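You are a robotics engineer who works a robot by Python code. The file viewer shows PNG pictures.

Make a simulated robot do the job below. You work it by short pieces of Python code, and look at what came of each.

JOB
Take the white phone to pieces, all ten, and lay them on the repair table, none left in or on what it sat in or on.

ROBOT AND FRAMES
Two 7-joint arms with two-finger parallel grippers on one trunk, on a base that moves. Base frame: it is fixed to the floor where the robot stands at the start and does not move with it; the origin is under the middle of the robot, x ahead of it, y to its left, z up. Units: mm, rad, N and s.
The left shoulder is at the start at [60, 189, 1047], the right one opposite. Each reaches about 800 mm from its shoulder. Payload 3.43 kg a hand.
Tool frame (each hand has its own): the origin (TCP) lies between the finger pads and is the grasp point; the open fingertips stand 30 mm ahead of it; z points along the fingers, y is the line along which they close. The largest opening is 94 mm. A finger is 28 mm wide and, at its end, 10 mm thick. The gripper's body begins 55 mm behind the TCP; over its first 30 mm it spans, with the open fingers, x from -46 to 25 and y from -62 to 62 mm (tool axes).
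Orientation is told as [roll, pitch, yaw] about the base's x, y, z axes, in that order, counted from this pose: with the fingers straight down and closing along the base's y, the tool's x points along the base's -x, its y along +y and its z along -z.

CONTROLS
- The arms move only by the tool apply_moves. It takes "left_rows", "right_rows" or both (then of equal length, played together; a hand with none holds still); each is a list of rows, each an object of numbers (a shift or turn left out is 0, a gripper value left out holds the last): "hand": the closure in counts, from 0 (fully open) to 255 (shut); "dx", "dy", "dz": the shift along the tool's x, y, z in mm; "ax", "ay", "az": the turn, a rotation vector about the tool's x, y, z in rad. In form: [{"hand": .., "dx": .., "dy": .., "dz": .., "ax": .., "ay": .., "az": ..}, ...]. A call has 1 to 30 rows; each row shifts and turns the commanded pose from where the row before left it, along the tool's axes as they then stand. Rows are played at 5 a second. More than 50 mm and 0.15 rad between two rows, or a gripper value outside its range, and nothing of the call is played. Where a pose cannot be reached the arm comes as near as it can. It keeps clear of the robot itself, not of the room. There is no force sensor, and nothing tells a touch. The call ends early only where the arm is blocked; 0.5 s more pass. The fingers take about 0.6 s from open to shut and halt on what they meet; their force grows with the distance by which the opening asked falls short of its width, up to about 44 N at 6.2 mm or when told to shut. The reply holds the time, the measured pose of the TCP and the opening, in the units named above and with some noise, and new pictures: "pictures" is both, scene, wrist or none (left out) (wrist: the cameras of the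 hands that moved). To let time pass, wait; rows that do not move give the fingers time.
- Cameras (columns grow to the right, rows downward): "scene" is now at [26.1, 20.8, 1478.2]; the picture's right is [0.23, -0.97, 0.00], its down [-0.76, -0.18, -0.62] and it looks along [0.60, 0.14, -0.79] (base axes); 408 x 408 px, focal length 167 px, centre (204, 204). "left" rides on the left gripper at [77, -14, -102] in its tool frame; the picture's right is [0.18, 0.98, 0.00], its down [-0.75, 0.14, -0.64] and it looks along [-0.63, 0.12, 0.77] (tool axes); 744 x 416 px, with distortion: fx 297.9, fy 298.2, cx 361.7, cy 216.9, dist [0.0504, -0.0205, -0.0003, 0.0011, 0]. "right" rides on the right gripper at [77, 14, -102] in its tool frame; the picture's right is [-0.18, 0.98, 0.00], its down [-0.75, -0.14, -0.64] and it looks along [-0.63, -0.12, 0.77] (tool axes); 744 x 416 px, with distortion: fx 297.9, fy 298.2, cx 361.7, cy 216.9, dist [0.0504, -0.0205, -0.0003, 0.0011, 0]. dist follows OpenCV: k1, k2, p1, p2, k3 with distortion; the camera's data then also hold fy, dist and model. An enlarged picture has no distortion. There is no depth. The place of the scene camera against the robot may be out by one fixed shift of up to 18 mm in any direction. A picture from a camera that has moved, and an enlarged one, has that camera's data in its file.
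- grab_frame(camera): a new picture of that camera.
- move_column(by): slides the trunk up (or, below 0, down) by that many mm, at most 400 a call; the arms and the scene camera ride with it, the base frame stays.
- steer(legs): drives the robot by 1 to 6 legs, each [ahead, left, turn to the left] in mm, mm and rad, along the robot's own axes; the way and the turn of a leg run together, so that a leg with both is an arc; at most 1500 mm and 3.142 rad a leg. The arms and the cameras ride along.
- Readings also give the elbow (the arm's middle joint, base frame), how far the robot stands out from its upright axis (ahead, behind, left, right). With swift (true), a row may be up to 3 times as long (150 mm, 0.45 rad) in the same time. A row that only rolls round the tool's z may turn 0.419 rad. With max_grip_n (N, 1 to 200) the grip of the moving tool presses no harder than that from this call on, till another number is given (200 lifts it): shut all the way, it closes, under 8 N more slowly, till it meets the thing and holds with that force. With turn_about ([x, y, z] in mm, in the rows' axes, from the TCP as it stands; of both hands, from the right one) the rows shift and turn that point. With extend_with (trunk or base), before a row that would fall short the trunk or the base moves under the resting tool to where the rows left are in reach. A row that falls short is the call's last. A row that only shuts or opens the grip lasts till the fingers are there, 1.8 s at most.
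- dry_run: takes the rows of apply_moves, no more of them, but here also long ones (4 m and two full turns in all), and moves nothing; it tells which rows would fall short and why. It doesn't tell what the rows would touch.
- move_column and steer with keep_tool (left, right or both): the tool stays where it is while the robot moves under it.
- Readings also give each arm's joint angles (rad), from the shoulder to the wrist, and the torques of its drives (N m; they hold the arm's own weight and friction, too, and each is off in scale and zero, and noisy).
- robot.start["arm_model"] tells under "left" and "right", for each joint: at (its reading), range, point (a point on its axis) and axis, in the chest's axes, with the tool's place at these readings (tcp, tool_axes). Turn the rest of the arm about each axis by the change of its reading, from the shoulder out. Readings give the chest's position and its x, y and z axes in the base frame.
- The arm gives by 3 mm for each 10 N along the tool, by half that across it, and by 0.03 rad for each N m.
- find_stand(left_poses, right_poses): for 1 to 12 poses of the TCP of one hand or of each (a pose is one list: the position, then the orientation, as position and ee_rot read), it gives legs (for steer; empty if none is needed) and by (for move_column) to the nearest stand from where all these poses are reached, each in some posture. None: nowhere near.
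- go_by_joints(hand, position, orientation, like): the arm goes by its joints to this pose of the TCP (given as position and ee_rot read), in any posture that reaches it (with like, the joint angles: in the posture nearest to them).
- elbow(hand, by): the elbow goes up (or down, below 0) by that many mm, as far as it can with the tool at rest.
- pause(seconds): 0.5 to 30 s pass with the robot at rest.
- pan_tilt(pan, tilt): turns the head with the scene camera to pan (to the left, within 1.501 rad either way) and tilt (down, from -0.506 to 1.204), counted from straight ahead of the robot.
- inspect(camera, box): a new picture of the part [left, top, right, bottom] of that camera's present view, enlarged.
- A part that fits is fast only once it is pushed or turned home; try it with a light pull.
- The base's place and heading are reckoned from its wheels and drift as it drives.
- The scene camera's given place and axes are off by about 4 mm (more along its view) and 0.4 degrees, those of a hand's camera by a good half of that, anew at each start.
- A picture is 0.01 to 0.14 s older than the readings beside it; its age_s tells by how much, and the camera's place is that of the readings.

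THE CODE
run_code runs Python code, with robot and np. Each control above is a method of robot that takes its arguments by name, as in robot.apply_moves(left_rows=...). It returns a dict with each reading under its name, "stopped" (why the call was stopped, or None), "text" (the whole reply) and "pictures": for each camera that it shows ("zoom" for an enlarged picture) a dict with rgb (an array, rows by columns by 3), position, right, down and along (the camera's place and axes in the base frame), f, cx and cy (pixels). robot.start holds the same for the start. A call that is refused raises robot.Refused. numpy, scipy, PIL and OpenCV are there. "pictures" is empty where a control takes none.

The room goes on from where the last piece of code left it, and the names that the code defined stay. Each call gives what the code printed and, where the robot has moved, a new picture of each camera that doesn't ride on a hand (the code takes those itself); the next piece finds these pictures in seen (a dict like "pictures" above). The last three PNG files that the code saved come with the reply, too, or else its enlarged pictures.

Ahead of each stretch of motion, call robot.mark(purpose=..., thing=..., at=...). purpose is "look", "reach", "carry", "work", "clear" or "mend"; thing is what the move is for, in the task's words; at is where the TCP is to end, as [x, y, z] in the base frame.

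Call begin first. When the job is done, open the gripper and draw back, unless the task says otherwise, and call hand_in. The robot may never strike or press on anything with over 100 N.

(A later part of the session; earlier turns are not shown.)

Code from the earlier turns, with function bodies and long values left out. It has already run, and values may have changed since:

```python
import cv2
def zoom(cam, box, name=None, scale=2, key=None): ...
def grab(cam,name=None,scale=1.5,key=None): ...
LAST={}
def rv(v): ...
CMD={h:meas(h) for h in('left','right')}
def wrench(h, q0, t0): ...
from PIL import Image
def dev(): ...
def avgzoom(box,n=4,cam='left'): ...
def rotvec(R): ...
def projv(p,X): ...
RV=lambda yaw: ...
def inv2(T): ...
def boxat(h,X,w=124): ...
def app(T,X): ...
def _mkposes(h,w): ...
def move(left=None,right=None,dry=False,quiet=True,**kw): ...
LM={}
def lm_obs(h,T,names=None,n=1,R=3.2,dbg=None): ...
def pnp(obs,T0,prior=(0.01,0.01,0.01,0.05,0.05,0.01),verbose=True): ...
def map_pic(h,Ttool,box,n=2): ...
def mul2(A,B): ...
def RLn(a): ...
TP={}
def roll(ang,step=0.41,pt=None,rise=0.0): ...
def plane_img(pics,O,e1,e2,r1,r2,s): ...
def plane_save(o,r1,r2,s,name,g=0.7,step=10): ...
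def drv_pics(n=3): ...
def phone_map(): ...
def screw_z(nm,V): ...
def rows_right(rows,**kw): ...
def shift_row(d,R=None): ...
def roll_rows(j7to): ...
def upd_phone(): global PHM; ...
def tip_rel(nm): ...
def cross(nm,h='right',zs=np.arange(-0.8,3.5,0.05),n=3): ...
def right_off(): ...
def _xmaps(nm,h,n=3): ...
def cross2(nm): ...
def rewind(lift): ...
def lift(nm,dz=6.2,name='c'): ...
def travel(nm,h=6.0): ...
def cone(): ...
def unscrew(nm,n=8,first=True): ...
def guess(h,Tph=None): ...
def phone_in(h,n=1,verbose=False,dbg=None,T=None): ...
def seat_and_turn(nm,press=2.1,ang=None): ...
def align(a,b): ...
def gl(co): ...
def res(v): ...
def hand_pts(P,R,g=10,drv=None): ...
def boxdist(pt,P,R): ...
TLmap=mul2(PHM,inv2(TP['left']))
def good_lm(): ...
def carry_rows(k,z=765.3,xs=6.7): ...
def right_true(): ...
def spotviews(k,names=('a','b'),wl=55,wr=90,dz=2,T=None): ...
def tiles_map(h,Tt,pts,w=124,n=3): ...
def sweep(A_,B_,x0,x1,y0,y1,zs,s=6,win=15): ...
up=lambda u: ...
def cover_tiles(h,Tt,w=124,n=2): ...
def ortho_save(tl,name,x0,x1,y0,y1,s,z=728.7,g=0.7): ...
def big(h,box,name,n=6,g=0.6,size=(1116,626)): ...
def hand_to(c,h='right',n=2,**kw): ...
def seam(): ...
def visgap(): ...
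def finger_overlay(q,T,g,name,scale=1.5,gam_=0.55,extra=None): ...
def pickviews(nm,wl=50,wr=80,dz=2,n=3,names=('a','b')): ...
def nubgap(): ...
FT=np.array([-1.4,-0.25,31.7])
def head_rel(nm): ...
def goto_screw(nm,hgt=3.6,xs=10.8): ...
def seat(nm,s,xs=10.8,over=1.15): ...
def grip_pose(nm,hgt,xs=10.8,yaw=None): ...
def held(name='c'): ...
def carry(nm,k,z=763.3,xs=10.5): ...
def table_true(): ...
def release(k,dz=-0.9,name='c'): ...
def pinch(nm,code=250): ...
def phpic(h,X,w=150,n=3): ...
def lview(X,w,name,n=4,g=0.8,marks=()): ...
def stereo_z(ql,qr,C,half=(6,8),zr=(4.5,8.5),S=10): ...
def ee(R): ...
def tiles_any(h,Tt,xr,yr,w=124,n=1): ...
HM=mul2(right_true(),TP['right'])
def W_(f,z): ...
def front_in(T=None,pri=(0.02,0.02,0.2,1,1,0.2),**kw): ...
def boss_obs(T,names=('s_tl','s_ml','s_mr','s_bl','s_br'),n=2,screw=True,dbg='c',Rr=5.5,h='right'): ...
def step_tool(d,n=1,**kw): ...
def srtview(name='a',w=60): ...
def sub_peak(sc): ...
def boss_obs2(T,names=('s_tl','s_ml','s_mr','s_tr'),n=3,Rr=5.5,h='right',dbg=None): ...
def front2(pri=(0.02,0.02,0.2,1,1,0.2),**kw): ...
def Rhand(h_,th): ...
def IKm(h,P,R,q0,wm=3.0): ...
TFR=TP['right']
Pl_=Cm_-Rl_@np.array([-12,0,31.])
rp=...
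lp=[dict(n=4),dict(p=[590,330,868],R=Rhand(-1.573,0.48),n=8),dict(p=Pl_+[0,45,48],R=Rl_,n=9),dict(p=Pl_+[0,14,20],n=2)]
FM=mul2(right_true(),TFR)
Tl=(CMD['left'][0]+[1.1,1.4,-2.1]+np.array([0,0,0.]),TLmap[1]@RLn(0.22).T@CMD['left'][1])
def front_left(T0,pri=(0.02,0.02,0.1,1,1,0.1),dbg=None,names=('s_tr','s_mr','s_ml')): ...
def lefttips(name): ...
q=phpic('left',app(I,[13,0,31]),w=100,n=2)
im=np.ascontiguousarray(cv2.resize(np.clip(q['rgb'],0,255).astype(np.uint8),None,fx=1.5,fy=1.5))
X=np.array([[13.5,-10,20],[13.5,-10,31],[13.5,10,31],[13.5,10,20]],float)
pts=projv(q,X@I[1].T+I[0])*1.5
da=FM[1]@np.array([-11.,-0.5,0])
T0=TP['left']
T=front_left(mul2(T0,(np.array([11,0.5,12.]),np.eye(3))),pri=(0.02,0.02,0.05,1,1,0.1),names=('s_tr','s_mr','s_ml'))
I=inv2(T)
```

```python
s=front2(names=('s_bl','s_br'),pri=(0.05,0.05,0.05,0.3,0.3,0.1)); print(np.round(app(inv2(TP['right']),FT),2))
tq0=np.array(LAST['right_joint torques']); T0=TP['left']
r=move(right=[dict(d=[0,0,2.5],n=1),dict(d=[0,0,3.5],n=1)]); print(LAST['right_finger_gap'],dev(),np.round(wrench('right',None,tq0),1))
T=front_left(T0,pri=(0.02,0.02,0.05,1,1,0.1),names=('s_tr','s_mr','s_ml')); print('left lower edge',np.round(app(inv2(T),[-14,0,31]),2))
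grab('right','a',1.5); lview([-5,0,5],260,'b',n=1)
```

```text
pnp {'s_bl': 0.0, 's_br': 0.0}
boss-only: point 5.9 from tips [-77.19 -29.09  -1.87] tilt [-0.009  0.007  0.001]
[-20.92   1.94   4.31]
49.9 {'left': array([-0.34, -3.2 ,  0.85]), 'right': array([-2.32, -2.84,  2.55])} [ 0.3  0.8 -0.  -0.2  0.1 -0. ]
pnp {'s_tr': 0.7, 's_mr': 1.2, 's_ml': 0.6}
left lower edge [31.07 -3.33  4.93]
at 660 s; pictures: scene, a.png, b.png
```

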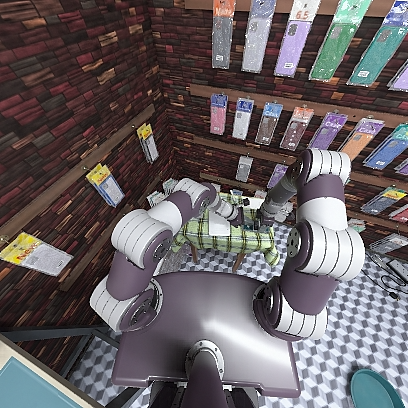

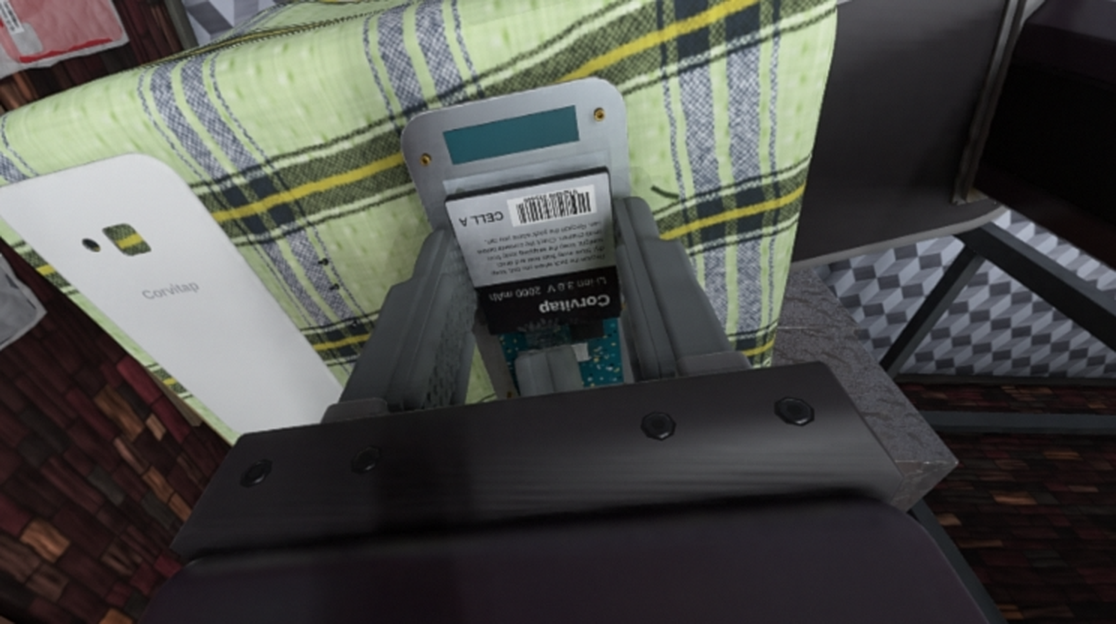

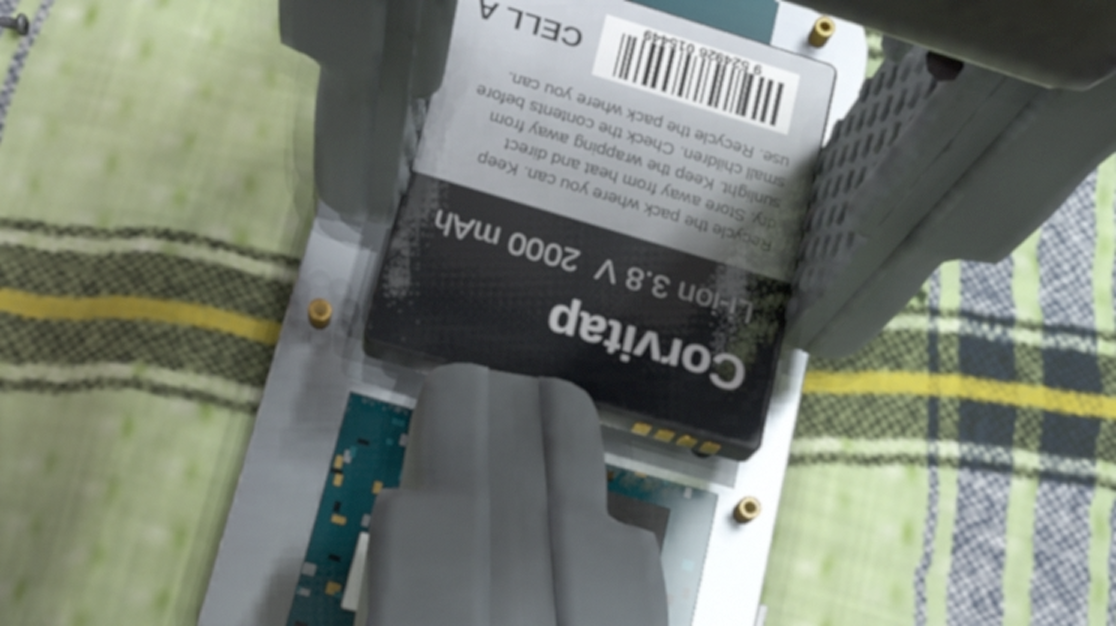

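```python
PBo=np.array([645.,361.,767.5]); Rb_=RV(np.pi/2-0.07)
robot.mark(purpose='carry',thing='battery',at=[645.,361.,761.])
lp=[dict(d=[0,4,7],n=1),dict(d=[0,20,22],n=1),dict(p=[625,215,835],gap=94,step=40),dict(p=[520,490,868],R=Rhand(-1.573,0.36),step=42)]
rp=[dict(n=1),dict(d=[0,0,4],n=1),dict(d=[0,0,12],n=1),dict(d=[0,10,16],n=1),dict(p=[650,120,806],n=3),dict(p=PBo+[0,-28,30],R=Rb_,step=32),dict(p=PBo+[0,-4,12],n=1),dict(p=PBo,n=2)]
pl={h:_mkposes(h,w) for h,w in (('left',lp),('right',rp))}; n_=max(len(v) for v in pl.values()); mn=[]
for i in range(n_):
    a1,A1_,_=pl['left'][min(i,len(pl['left'])-1)]; b1,B1_,_=pl['right'][min(i,len(pl['right'])-1)]
    hl=hand_pts(a1,A1_,g=10 if i<3 else 94); hr=hand_pts(b1,B1_,g=50); mn.append(round(min(min(boxdist(p_,b1,B1_) for p_ in hl),min(boxdist(p_,a1,A1_) for p_ in hr))))
print(mn); r=move(left=lp,right=rp,dry=True)
if 'every row' in r['text'] and min(mn)>15:
    r=move(left=lp,right=rp); print(LAST['left_finger_gap'],LAST['right_finger_gap'],dev())
    grab('right','a',1.5); grab('left','b',1.5)
```

```text
[29, 46, 54, 66, 66, 77, 86, 87, 88, 91, 94, 97, 102, 72, 48, 46, 44]
every row is in reach
94.1 49.9 {'left': array([-2. , -4.2, -1. ]), 'right': array([-0.6, -3.5,  1.3])}
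at 664 s; pictures: scene, a.png, b.png
```

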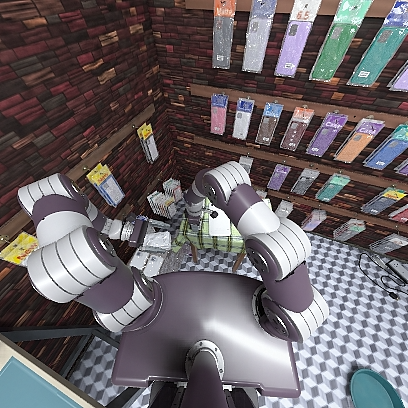

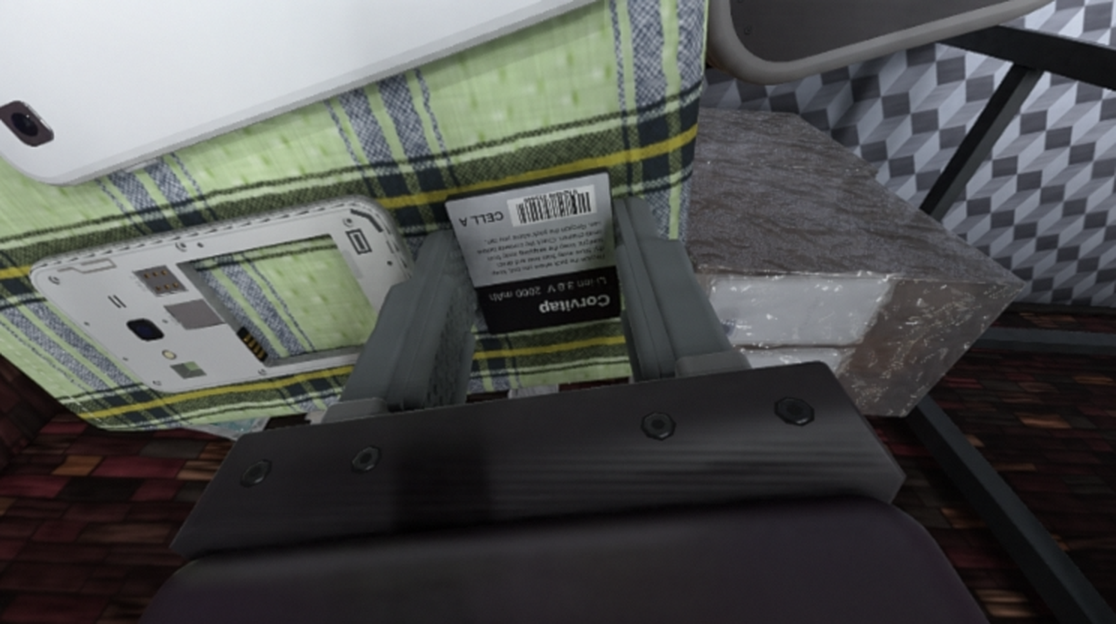

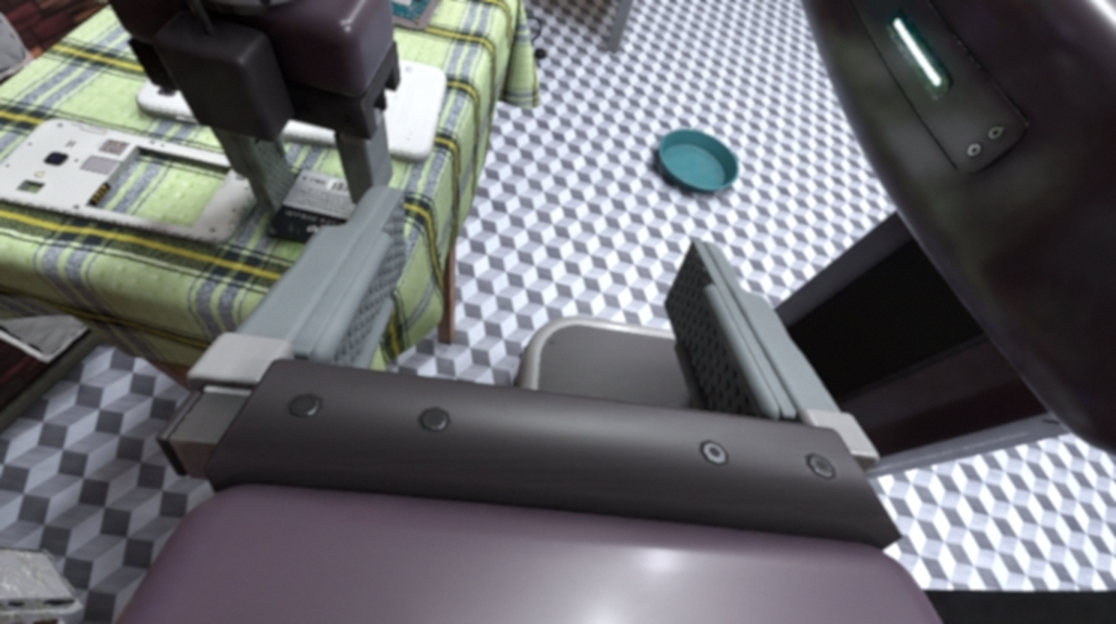

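```python
TBAT=TFR
HM2=(HM[0]+[0,0.5,-9.2],rv([0,0,rotvec(HM[1])[2]])); T0=mul2(inv2(right_true()),HM2)
obs=lm_obs('right',T0,names=list(LM),n=2,R=4.5); T=pnp(obs,T0,prior=(0.02,0.02,0.05,2,2,0.3)); obs=lm_obs('right',T,names=list(LM),n=2,R=3); T=pnp(obs,T0,prior=(0.02,0.02,0.05,2,2,0.3)); I=inv2(T)
print('tips in housing frame',np.round(app(I,FT),2))
for a_,b_ in ((9,26.9),(9,-23.6),(-46,26.9),(-46,-23.6)): print(np.round(app(I,app(TBAT,[a_,b_,2.4])),1))
print('finger outer',[np.round(app(I,FT+[x_,-39,0]),1) for x_ in (-14,14)])
tr=tiles_any('right',right_true(),(540,800),(250,460),n=1); ortho_save(tr,'a',570,730,290,440,5,z=729)
```

```text
pnp {'s_tl': 0.1, 's_tr': 0.2, 's_ml': 0.0, 's_mr': 0.2, 's_br': 0.4, 'h1': 0.3, 'h2': 0.3, 'h3': 0.6, 'h4': 0.1, 'h6': 0.3}
pnp {'s_tl': 0.1, 's_tr': 0.2, 's_ml': 0.0, 's_mr': 0.2, 's_br': 0.5, 'h1': 0.4, 'h2': 0.3, 'h3': 0.5, 'h4': 0.2, 'h6': 0.3}
tips in housing frame [-115.09   -5.42   10.72]
[-139.8   25.3   10.6]
[-89.3  24.4   9.8]
[-140.9  -29.7   10. ]
[-90.4 -30.6   9.2]
finger outer [array([-75.8,   7.9,  10.5]), array([-76.3, -20.1,  10.4])]
at 664 s; pictures: a.png
```

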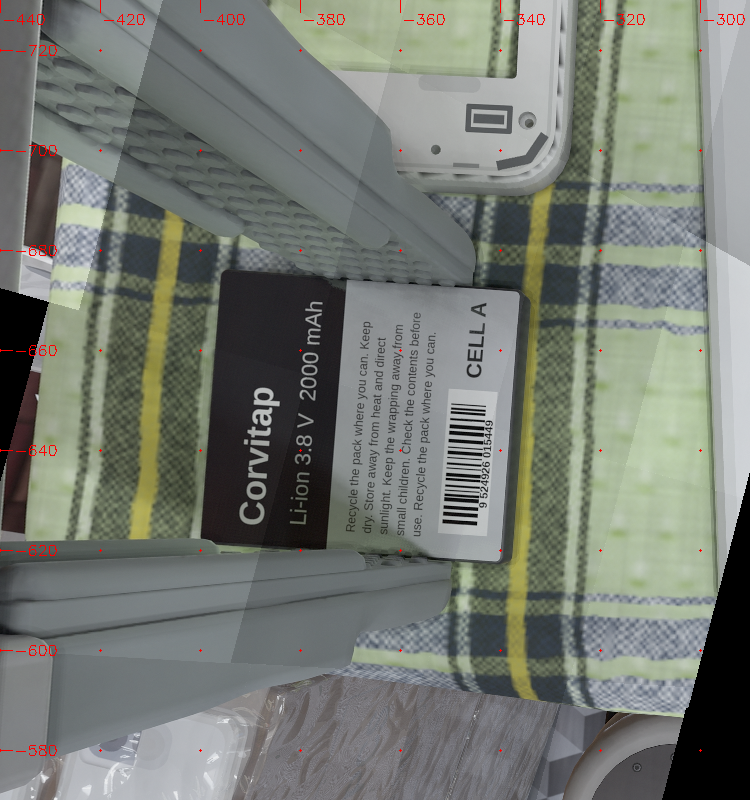

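```python
q0=phpic('right',[0,0,0],w=50,n=1) if False else None
TP['right']=TBAT; qb0=phpic('right',[-35,0,6.8],w=150,n=2)
r=move(right=[dict(d=[0,0,-4.6],n=1),dict(d=[0,0,-2.5],n=2),dict(gap=57,n=2)]); print(LAST['right_finger_gap'],dev())
T0=(T[0]-[0,0,7.0],T[1]); obs=lm_obs('right',T0,names=list(LM),n=2,R=3); T2_=pnp(obs,T0,prior=(0.02,0.02,0.05,2,2,0.3)); print('tips in housing frame',np.round(app(inv2(T2_),FT),2))
qb1=phpic('right',[-35,0,6.8],w=150,n=2); print(cv2.phaseCorrelate(qb0['rgb'].mean(2)[120:330,200:560].astype(np.float32),qb1['rgb'].mean(2)[120:330,200:560].astype(np.float32)))
grab('right','a',1.5)
PRend=np.array([500.,20.,880.]); endp=[dict(d=[0,0,8],n=1),dict(d=[0,0,20],n=1),dict(d=[-12,-22,26],gap=94,n=1),dict(p=PRend,R=RV(0.3),step=40)]
move(right=endp,dry=True)
```

```text
56.9 {'left': array([-2. , -4.1, -1. ]), 'right': array([ 0.3, -2.8,  1. ])}
pnp {'s_tl': 0.1, 's_tr': 0.3, 's_ml': 0.2, 's_mr': 0.1, 's_br': 0.3, 'h1': 0.2, 'h2': 0.3, 'h3': 0.6, 'h4': 0.1, 'h6': 0.4}
tips in housing frame [-115.61   -5.2     4.1 ]
((-0.2857175371394476, -4.233011459824837), 0.8575211453339691)
every row is in reach
at 666 s; pictures: scene, a.png
```

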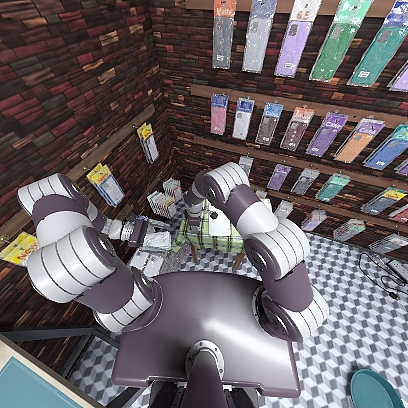

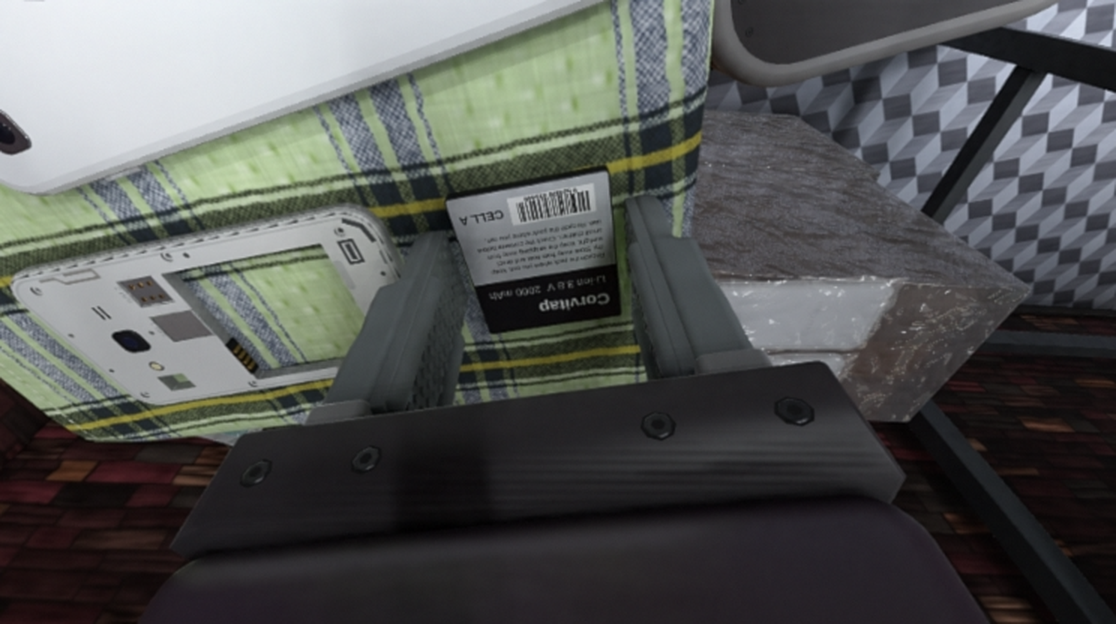

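```python
robot.mark(purpose='clear',thing='battery',at=[float(v) for v in PRend])
r=move(right=endp); print(LAST['left_finger_gap'],LAST['right_finger_gap'],dev())
zoom('scene',[165,175,290,265],'a',2.4)
tr=tiles_any('right',right_true(),(500,1000),(-150,560),n=2); ortho_save(tr,'b',540,900,-70,450,2.4,z=729.5)
grab('left','c',1.5)
```

```text
94.1 94.0 {'left': array([-1.8, -4.6, -1.4]), 'right': array([-3.6, -0.8,  2.3])}
at 669 s; pictures: scene, a.png, b.png, c.png
```

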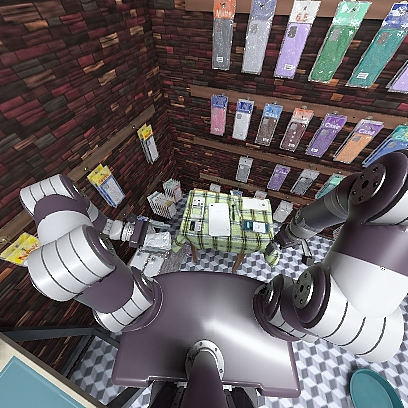

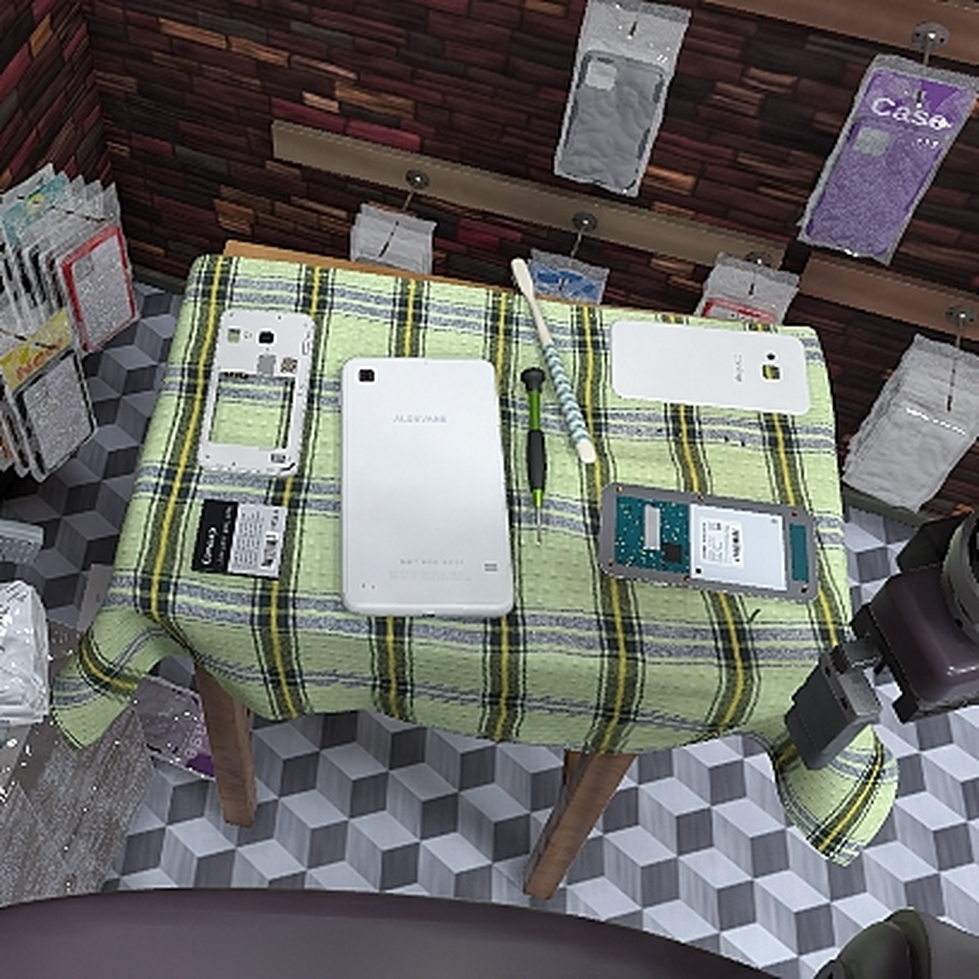

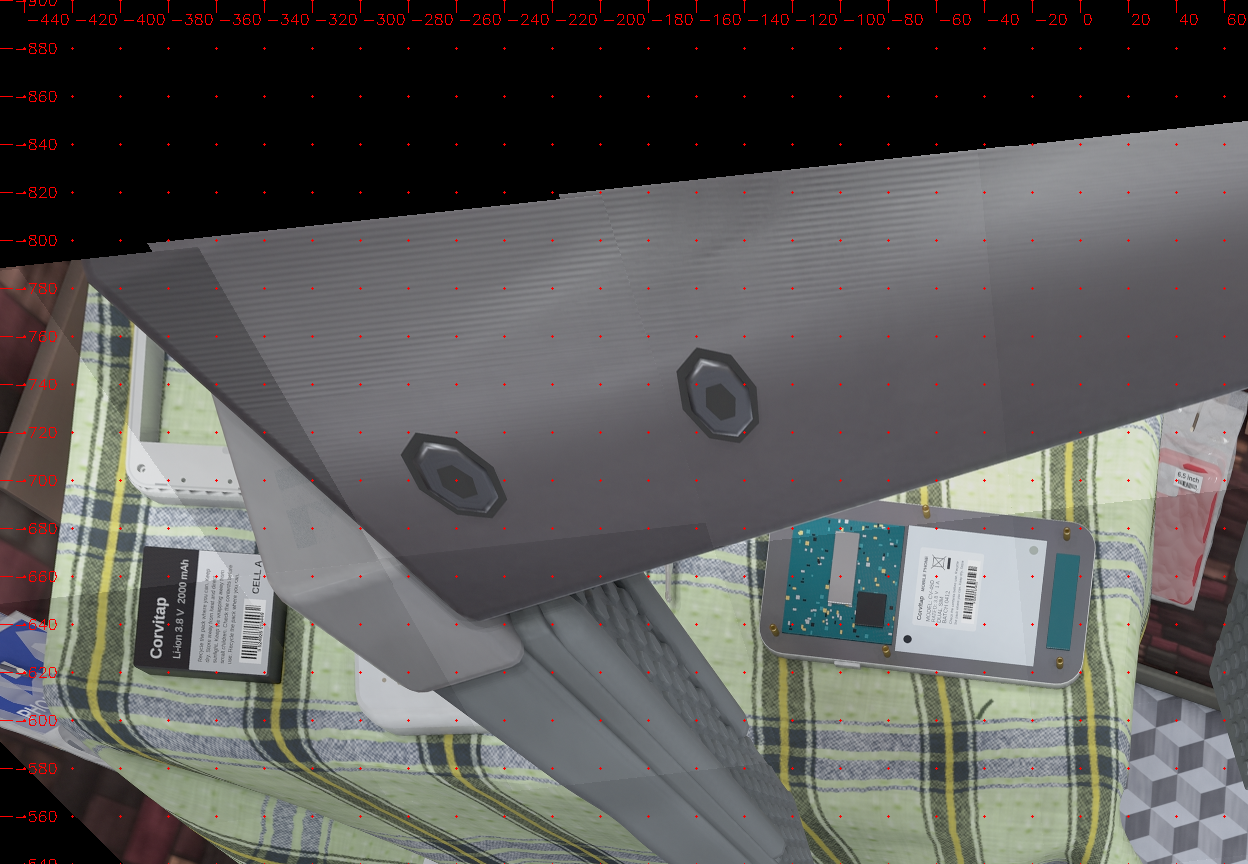

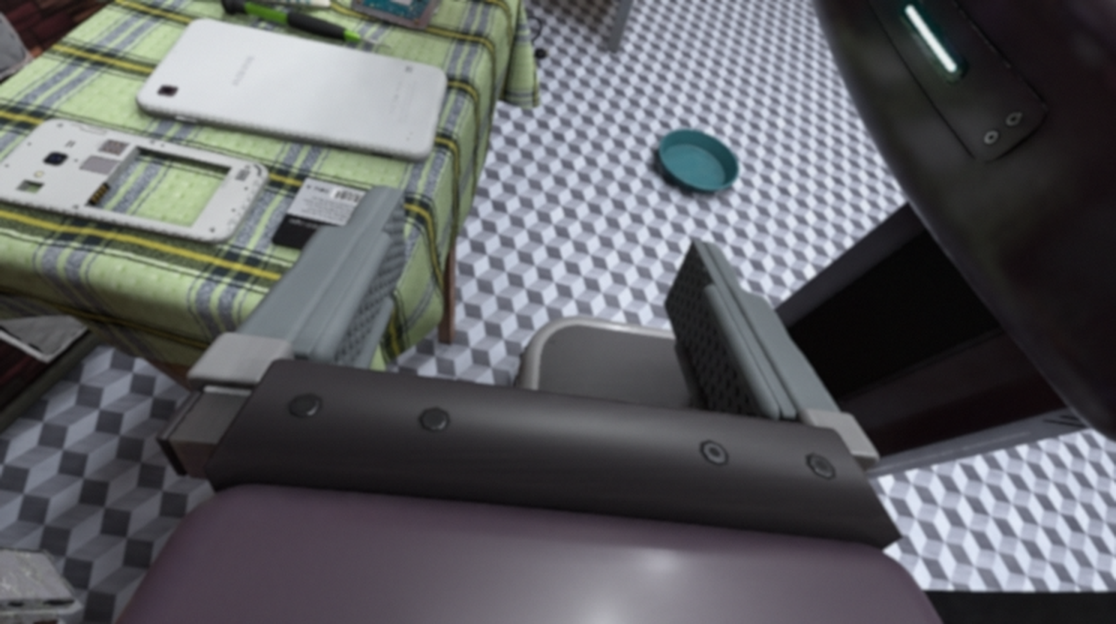

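```python
Tl=(CMD['left'][0]+[-0.5,0,-2.1],TLmap[1]@RLn(0.22).T@CMD['left'][1])
Xs=app(HM2,[12,-5,5]); ql=map_pic('left',Tl,boxat('left',app(inv2(Tl),Xs),w=60),8); Image.fromarray(np.clip(255*(ql['rgb']/255)**0.9,0,255).astype(np.uint8)).resize((1116,626),Image.BICUBIC).save('a.png')
p=robot.grab_frame(camera='scene')['pictures']['scene']
def szoom(X,w,n=8):
    uv=projv({k:(np.array(v) if isinstance(v,list) else v) for k,v in p.items()},np.array(X,float)); box=[int(uv[0]-w/2),int(uv[1]-w/2),int(uv[0]+w/2),int(uv[1]+w/2)]
    im,q=avgzoom(box,n,'scene'); return np.clip(im,0,255).astype(np.uint8)
Image.fromarray(szoom([735,62,730],26)).resize((900,900),Image.BICUBIC).save('b.png')
import glob,os
print(os.getcwd(),len(glob.glob('*.png')))
T=right_true(); q=map_pic('right',T,boxat('right',app(inv2(T),np.array([655,64,733.])),w=190),4); Image.fromarray(np.clip(q['rgb'],0,255).astype(np.uint8)).resize((1116,626),Image.BICUBIC).save('c.png')
```

```text
/workdir/runs/start0 6
at 669 s; pictures: a.png, b.png, c.png
```

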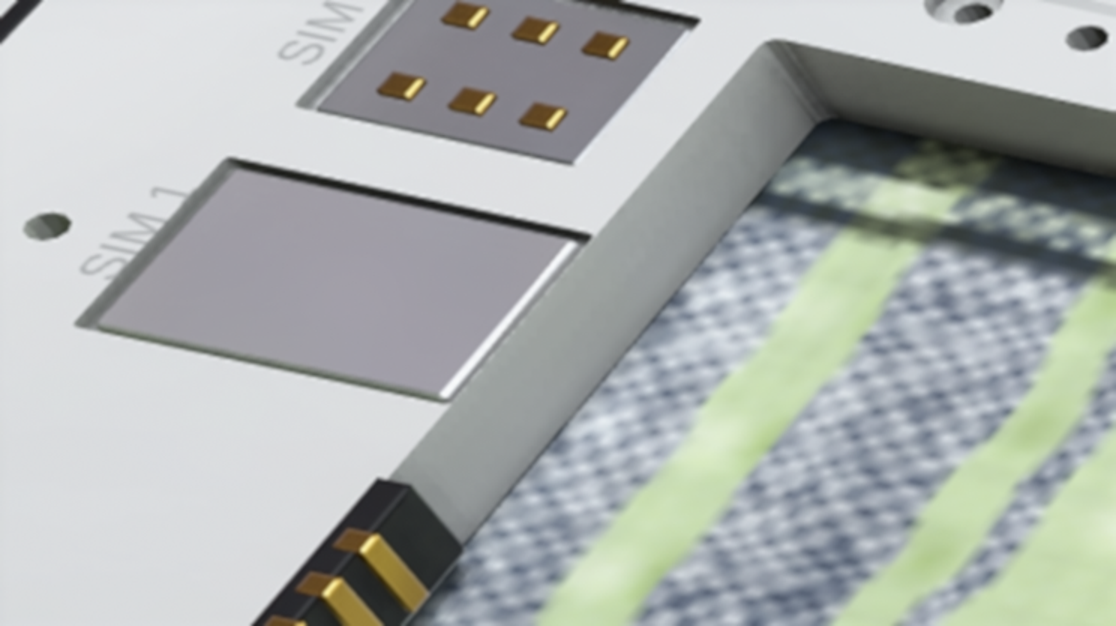

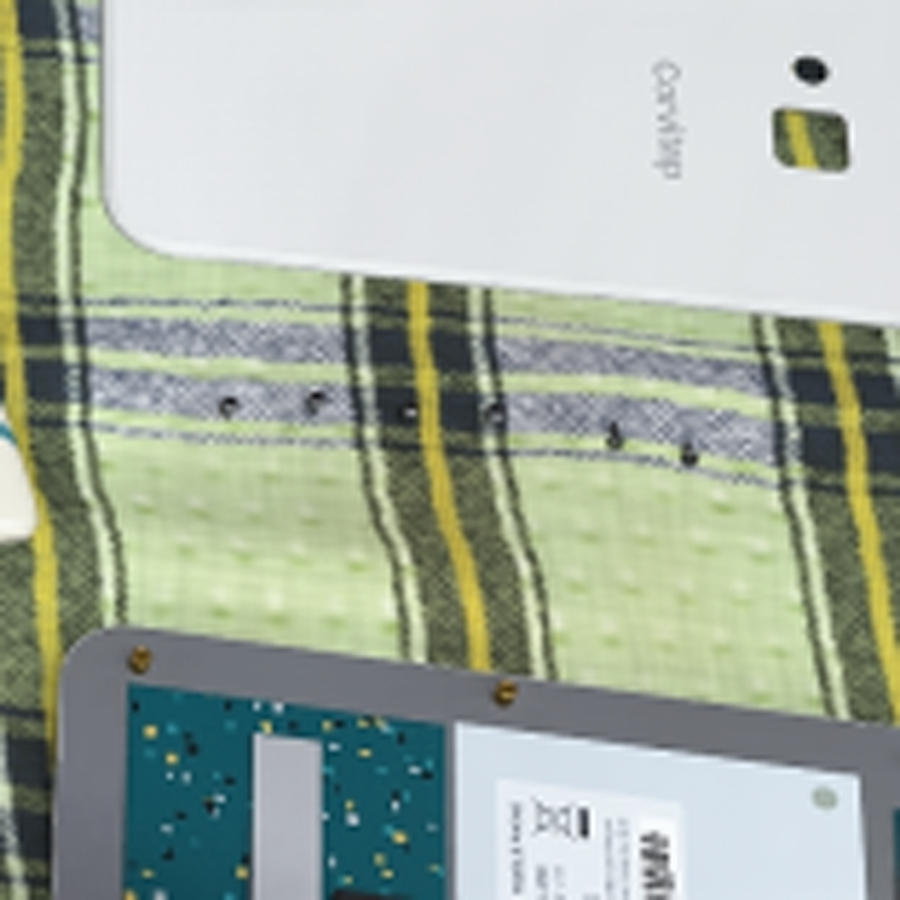

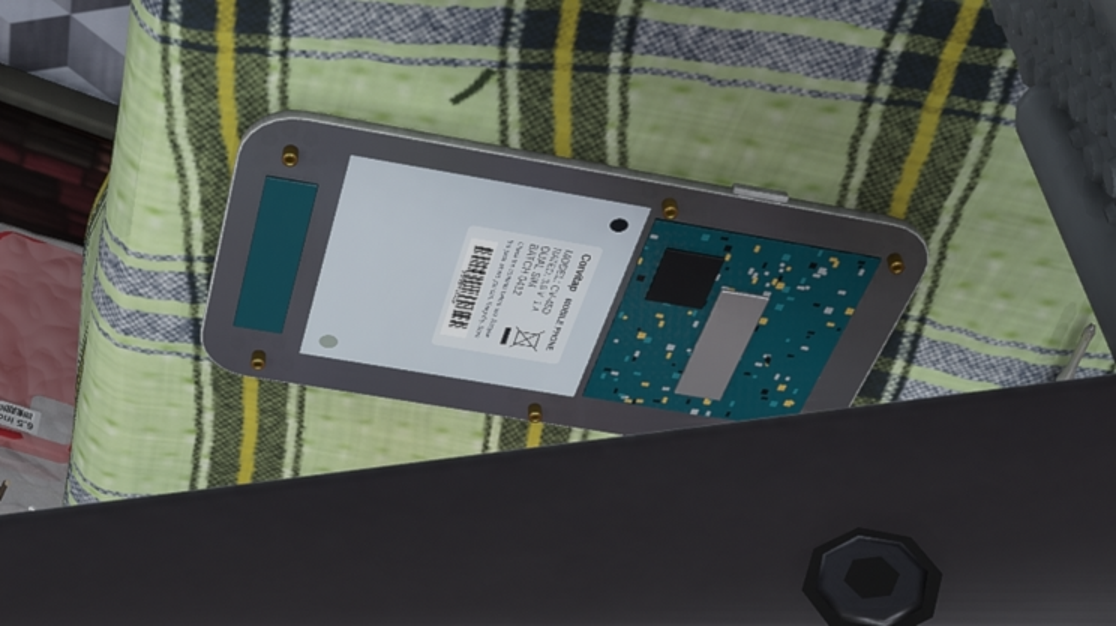

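Request:
hand_in()

```text
Handed in.
```

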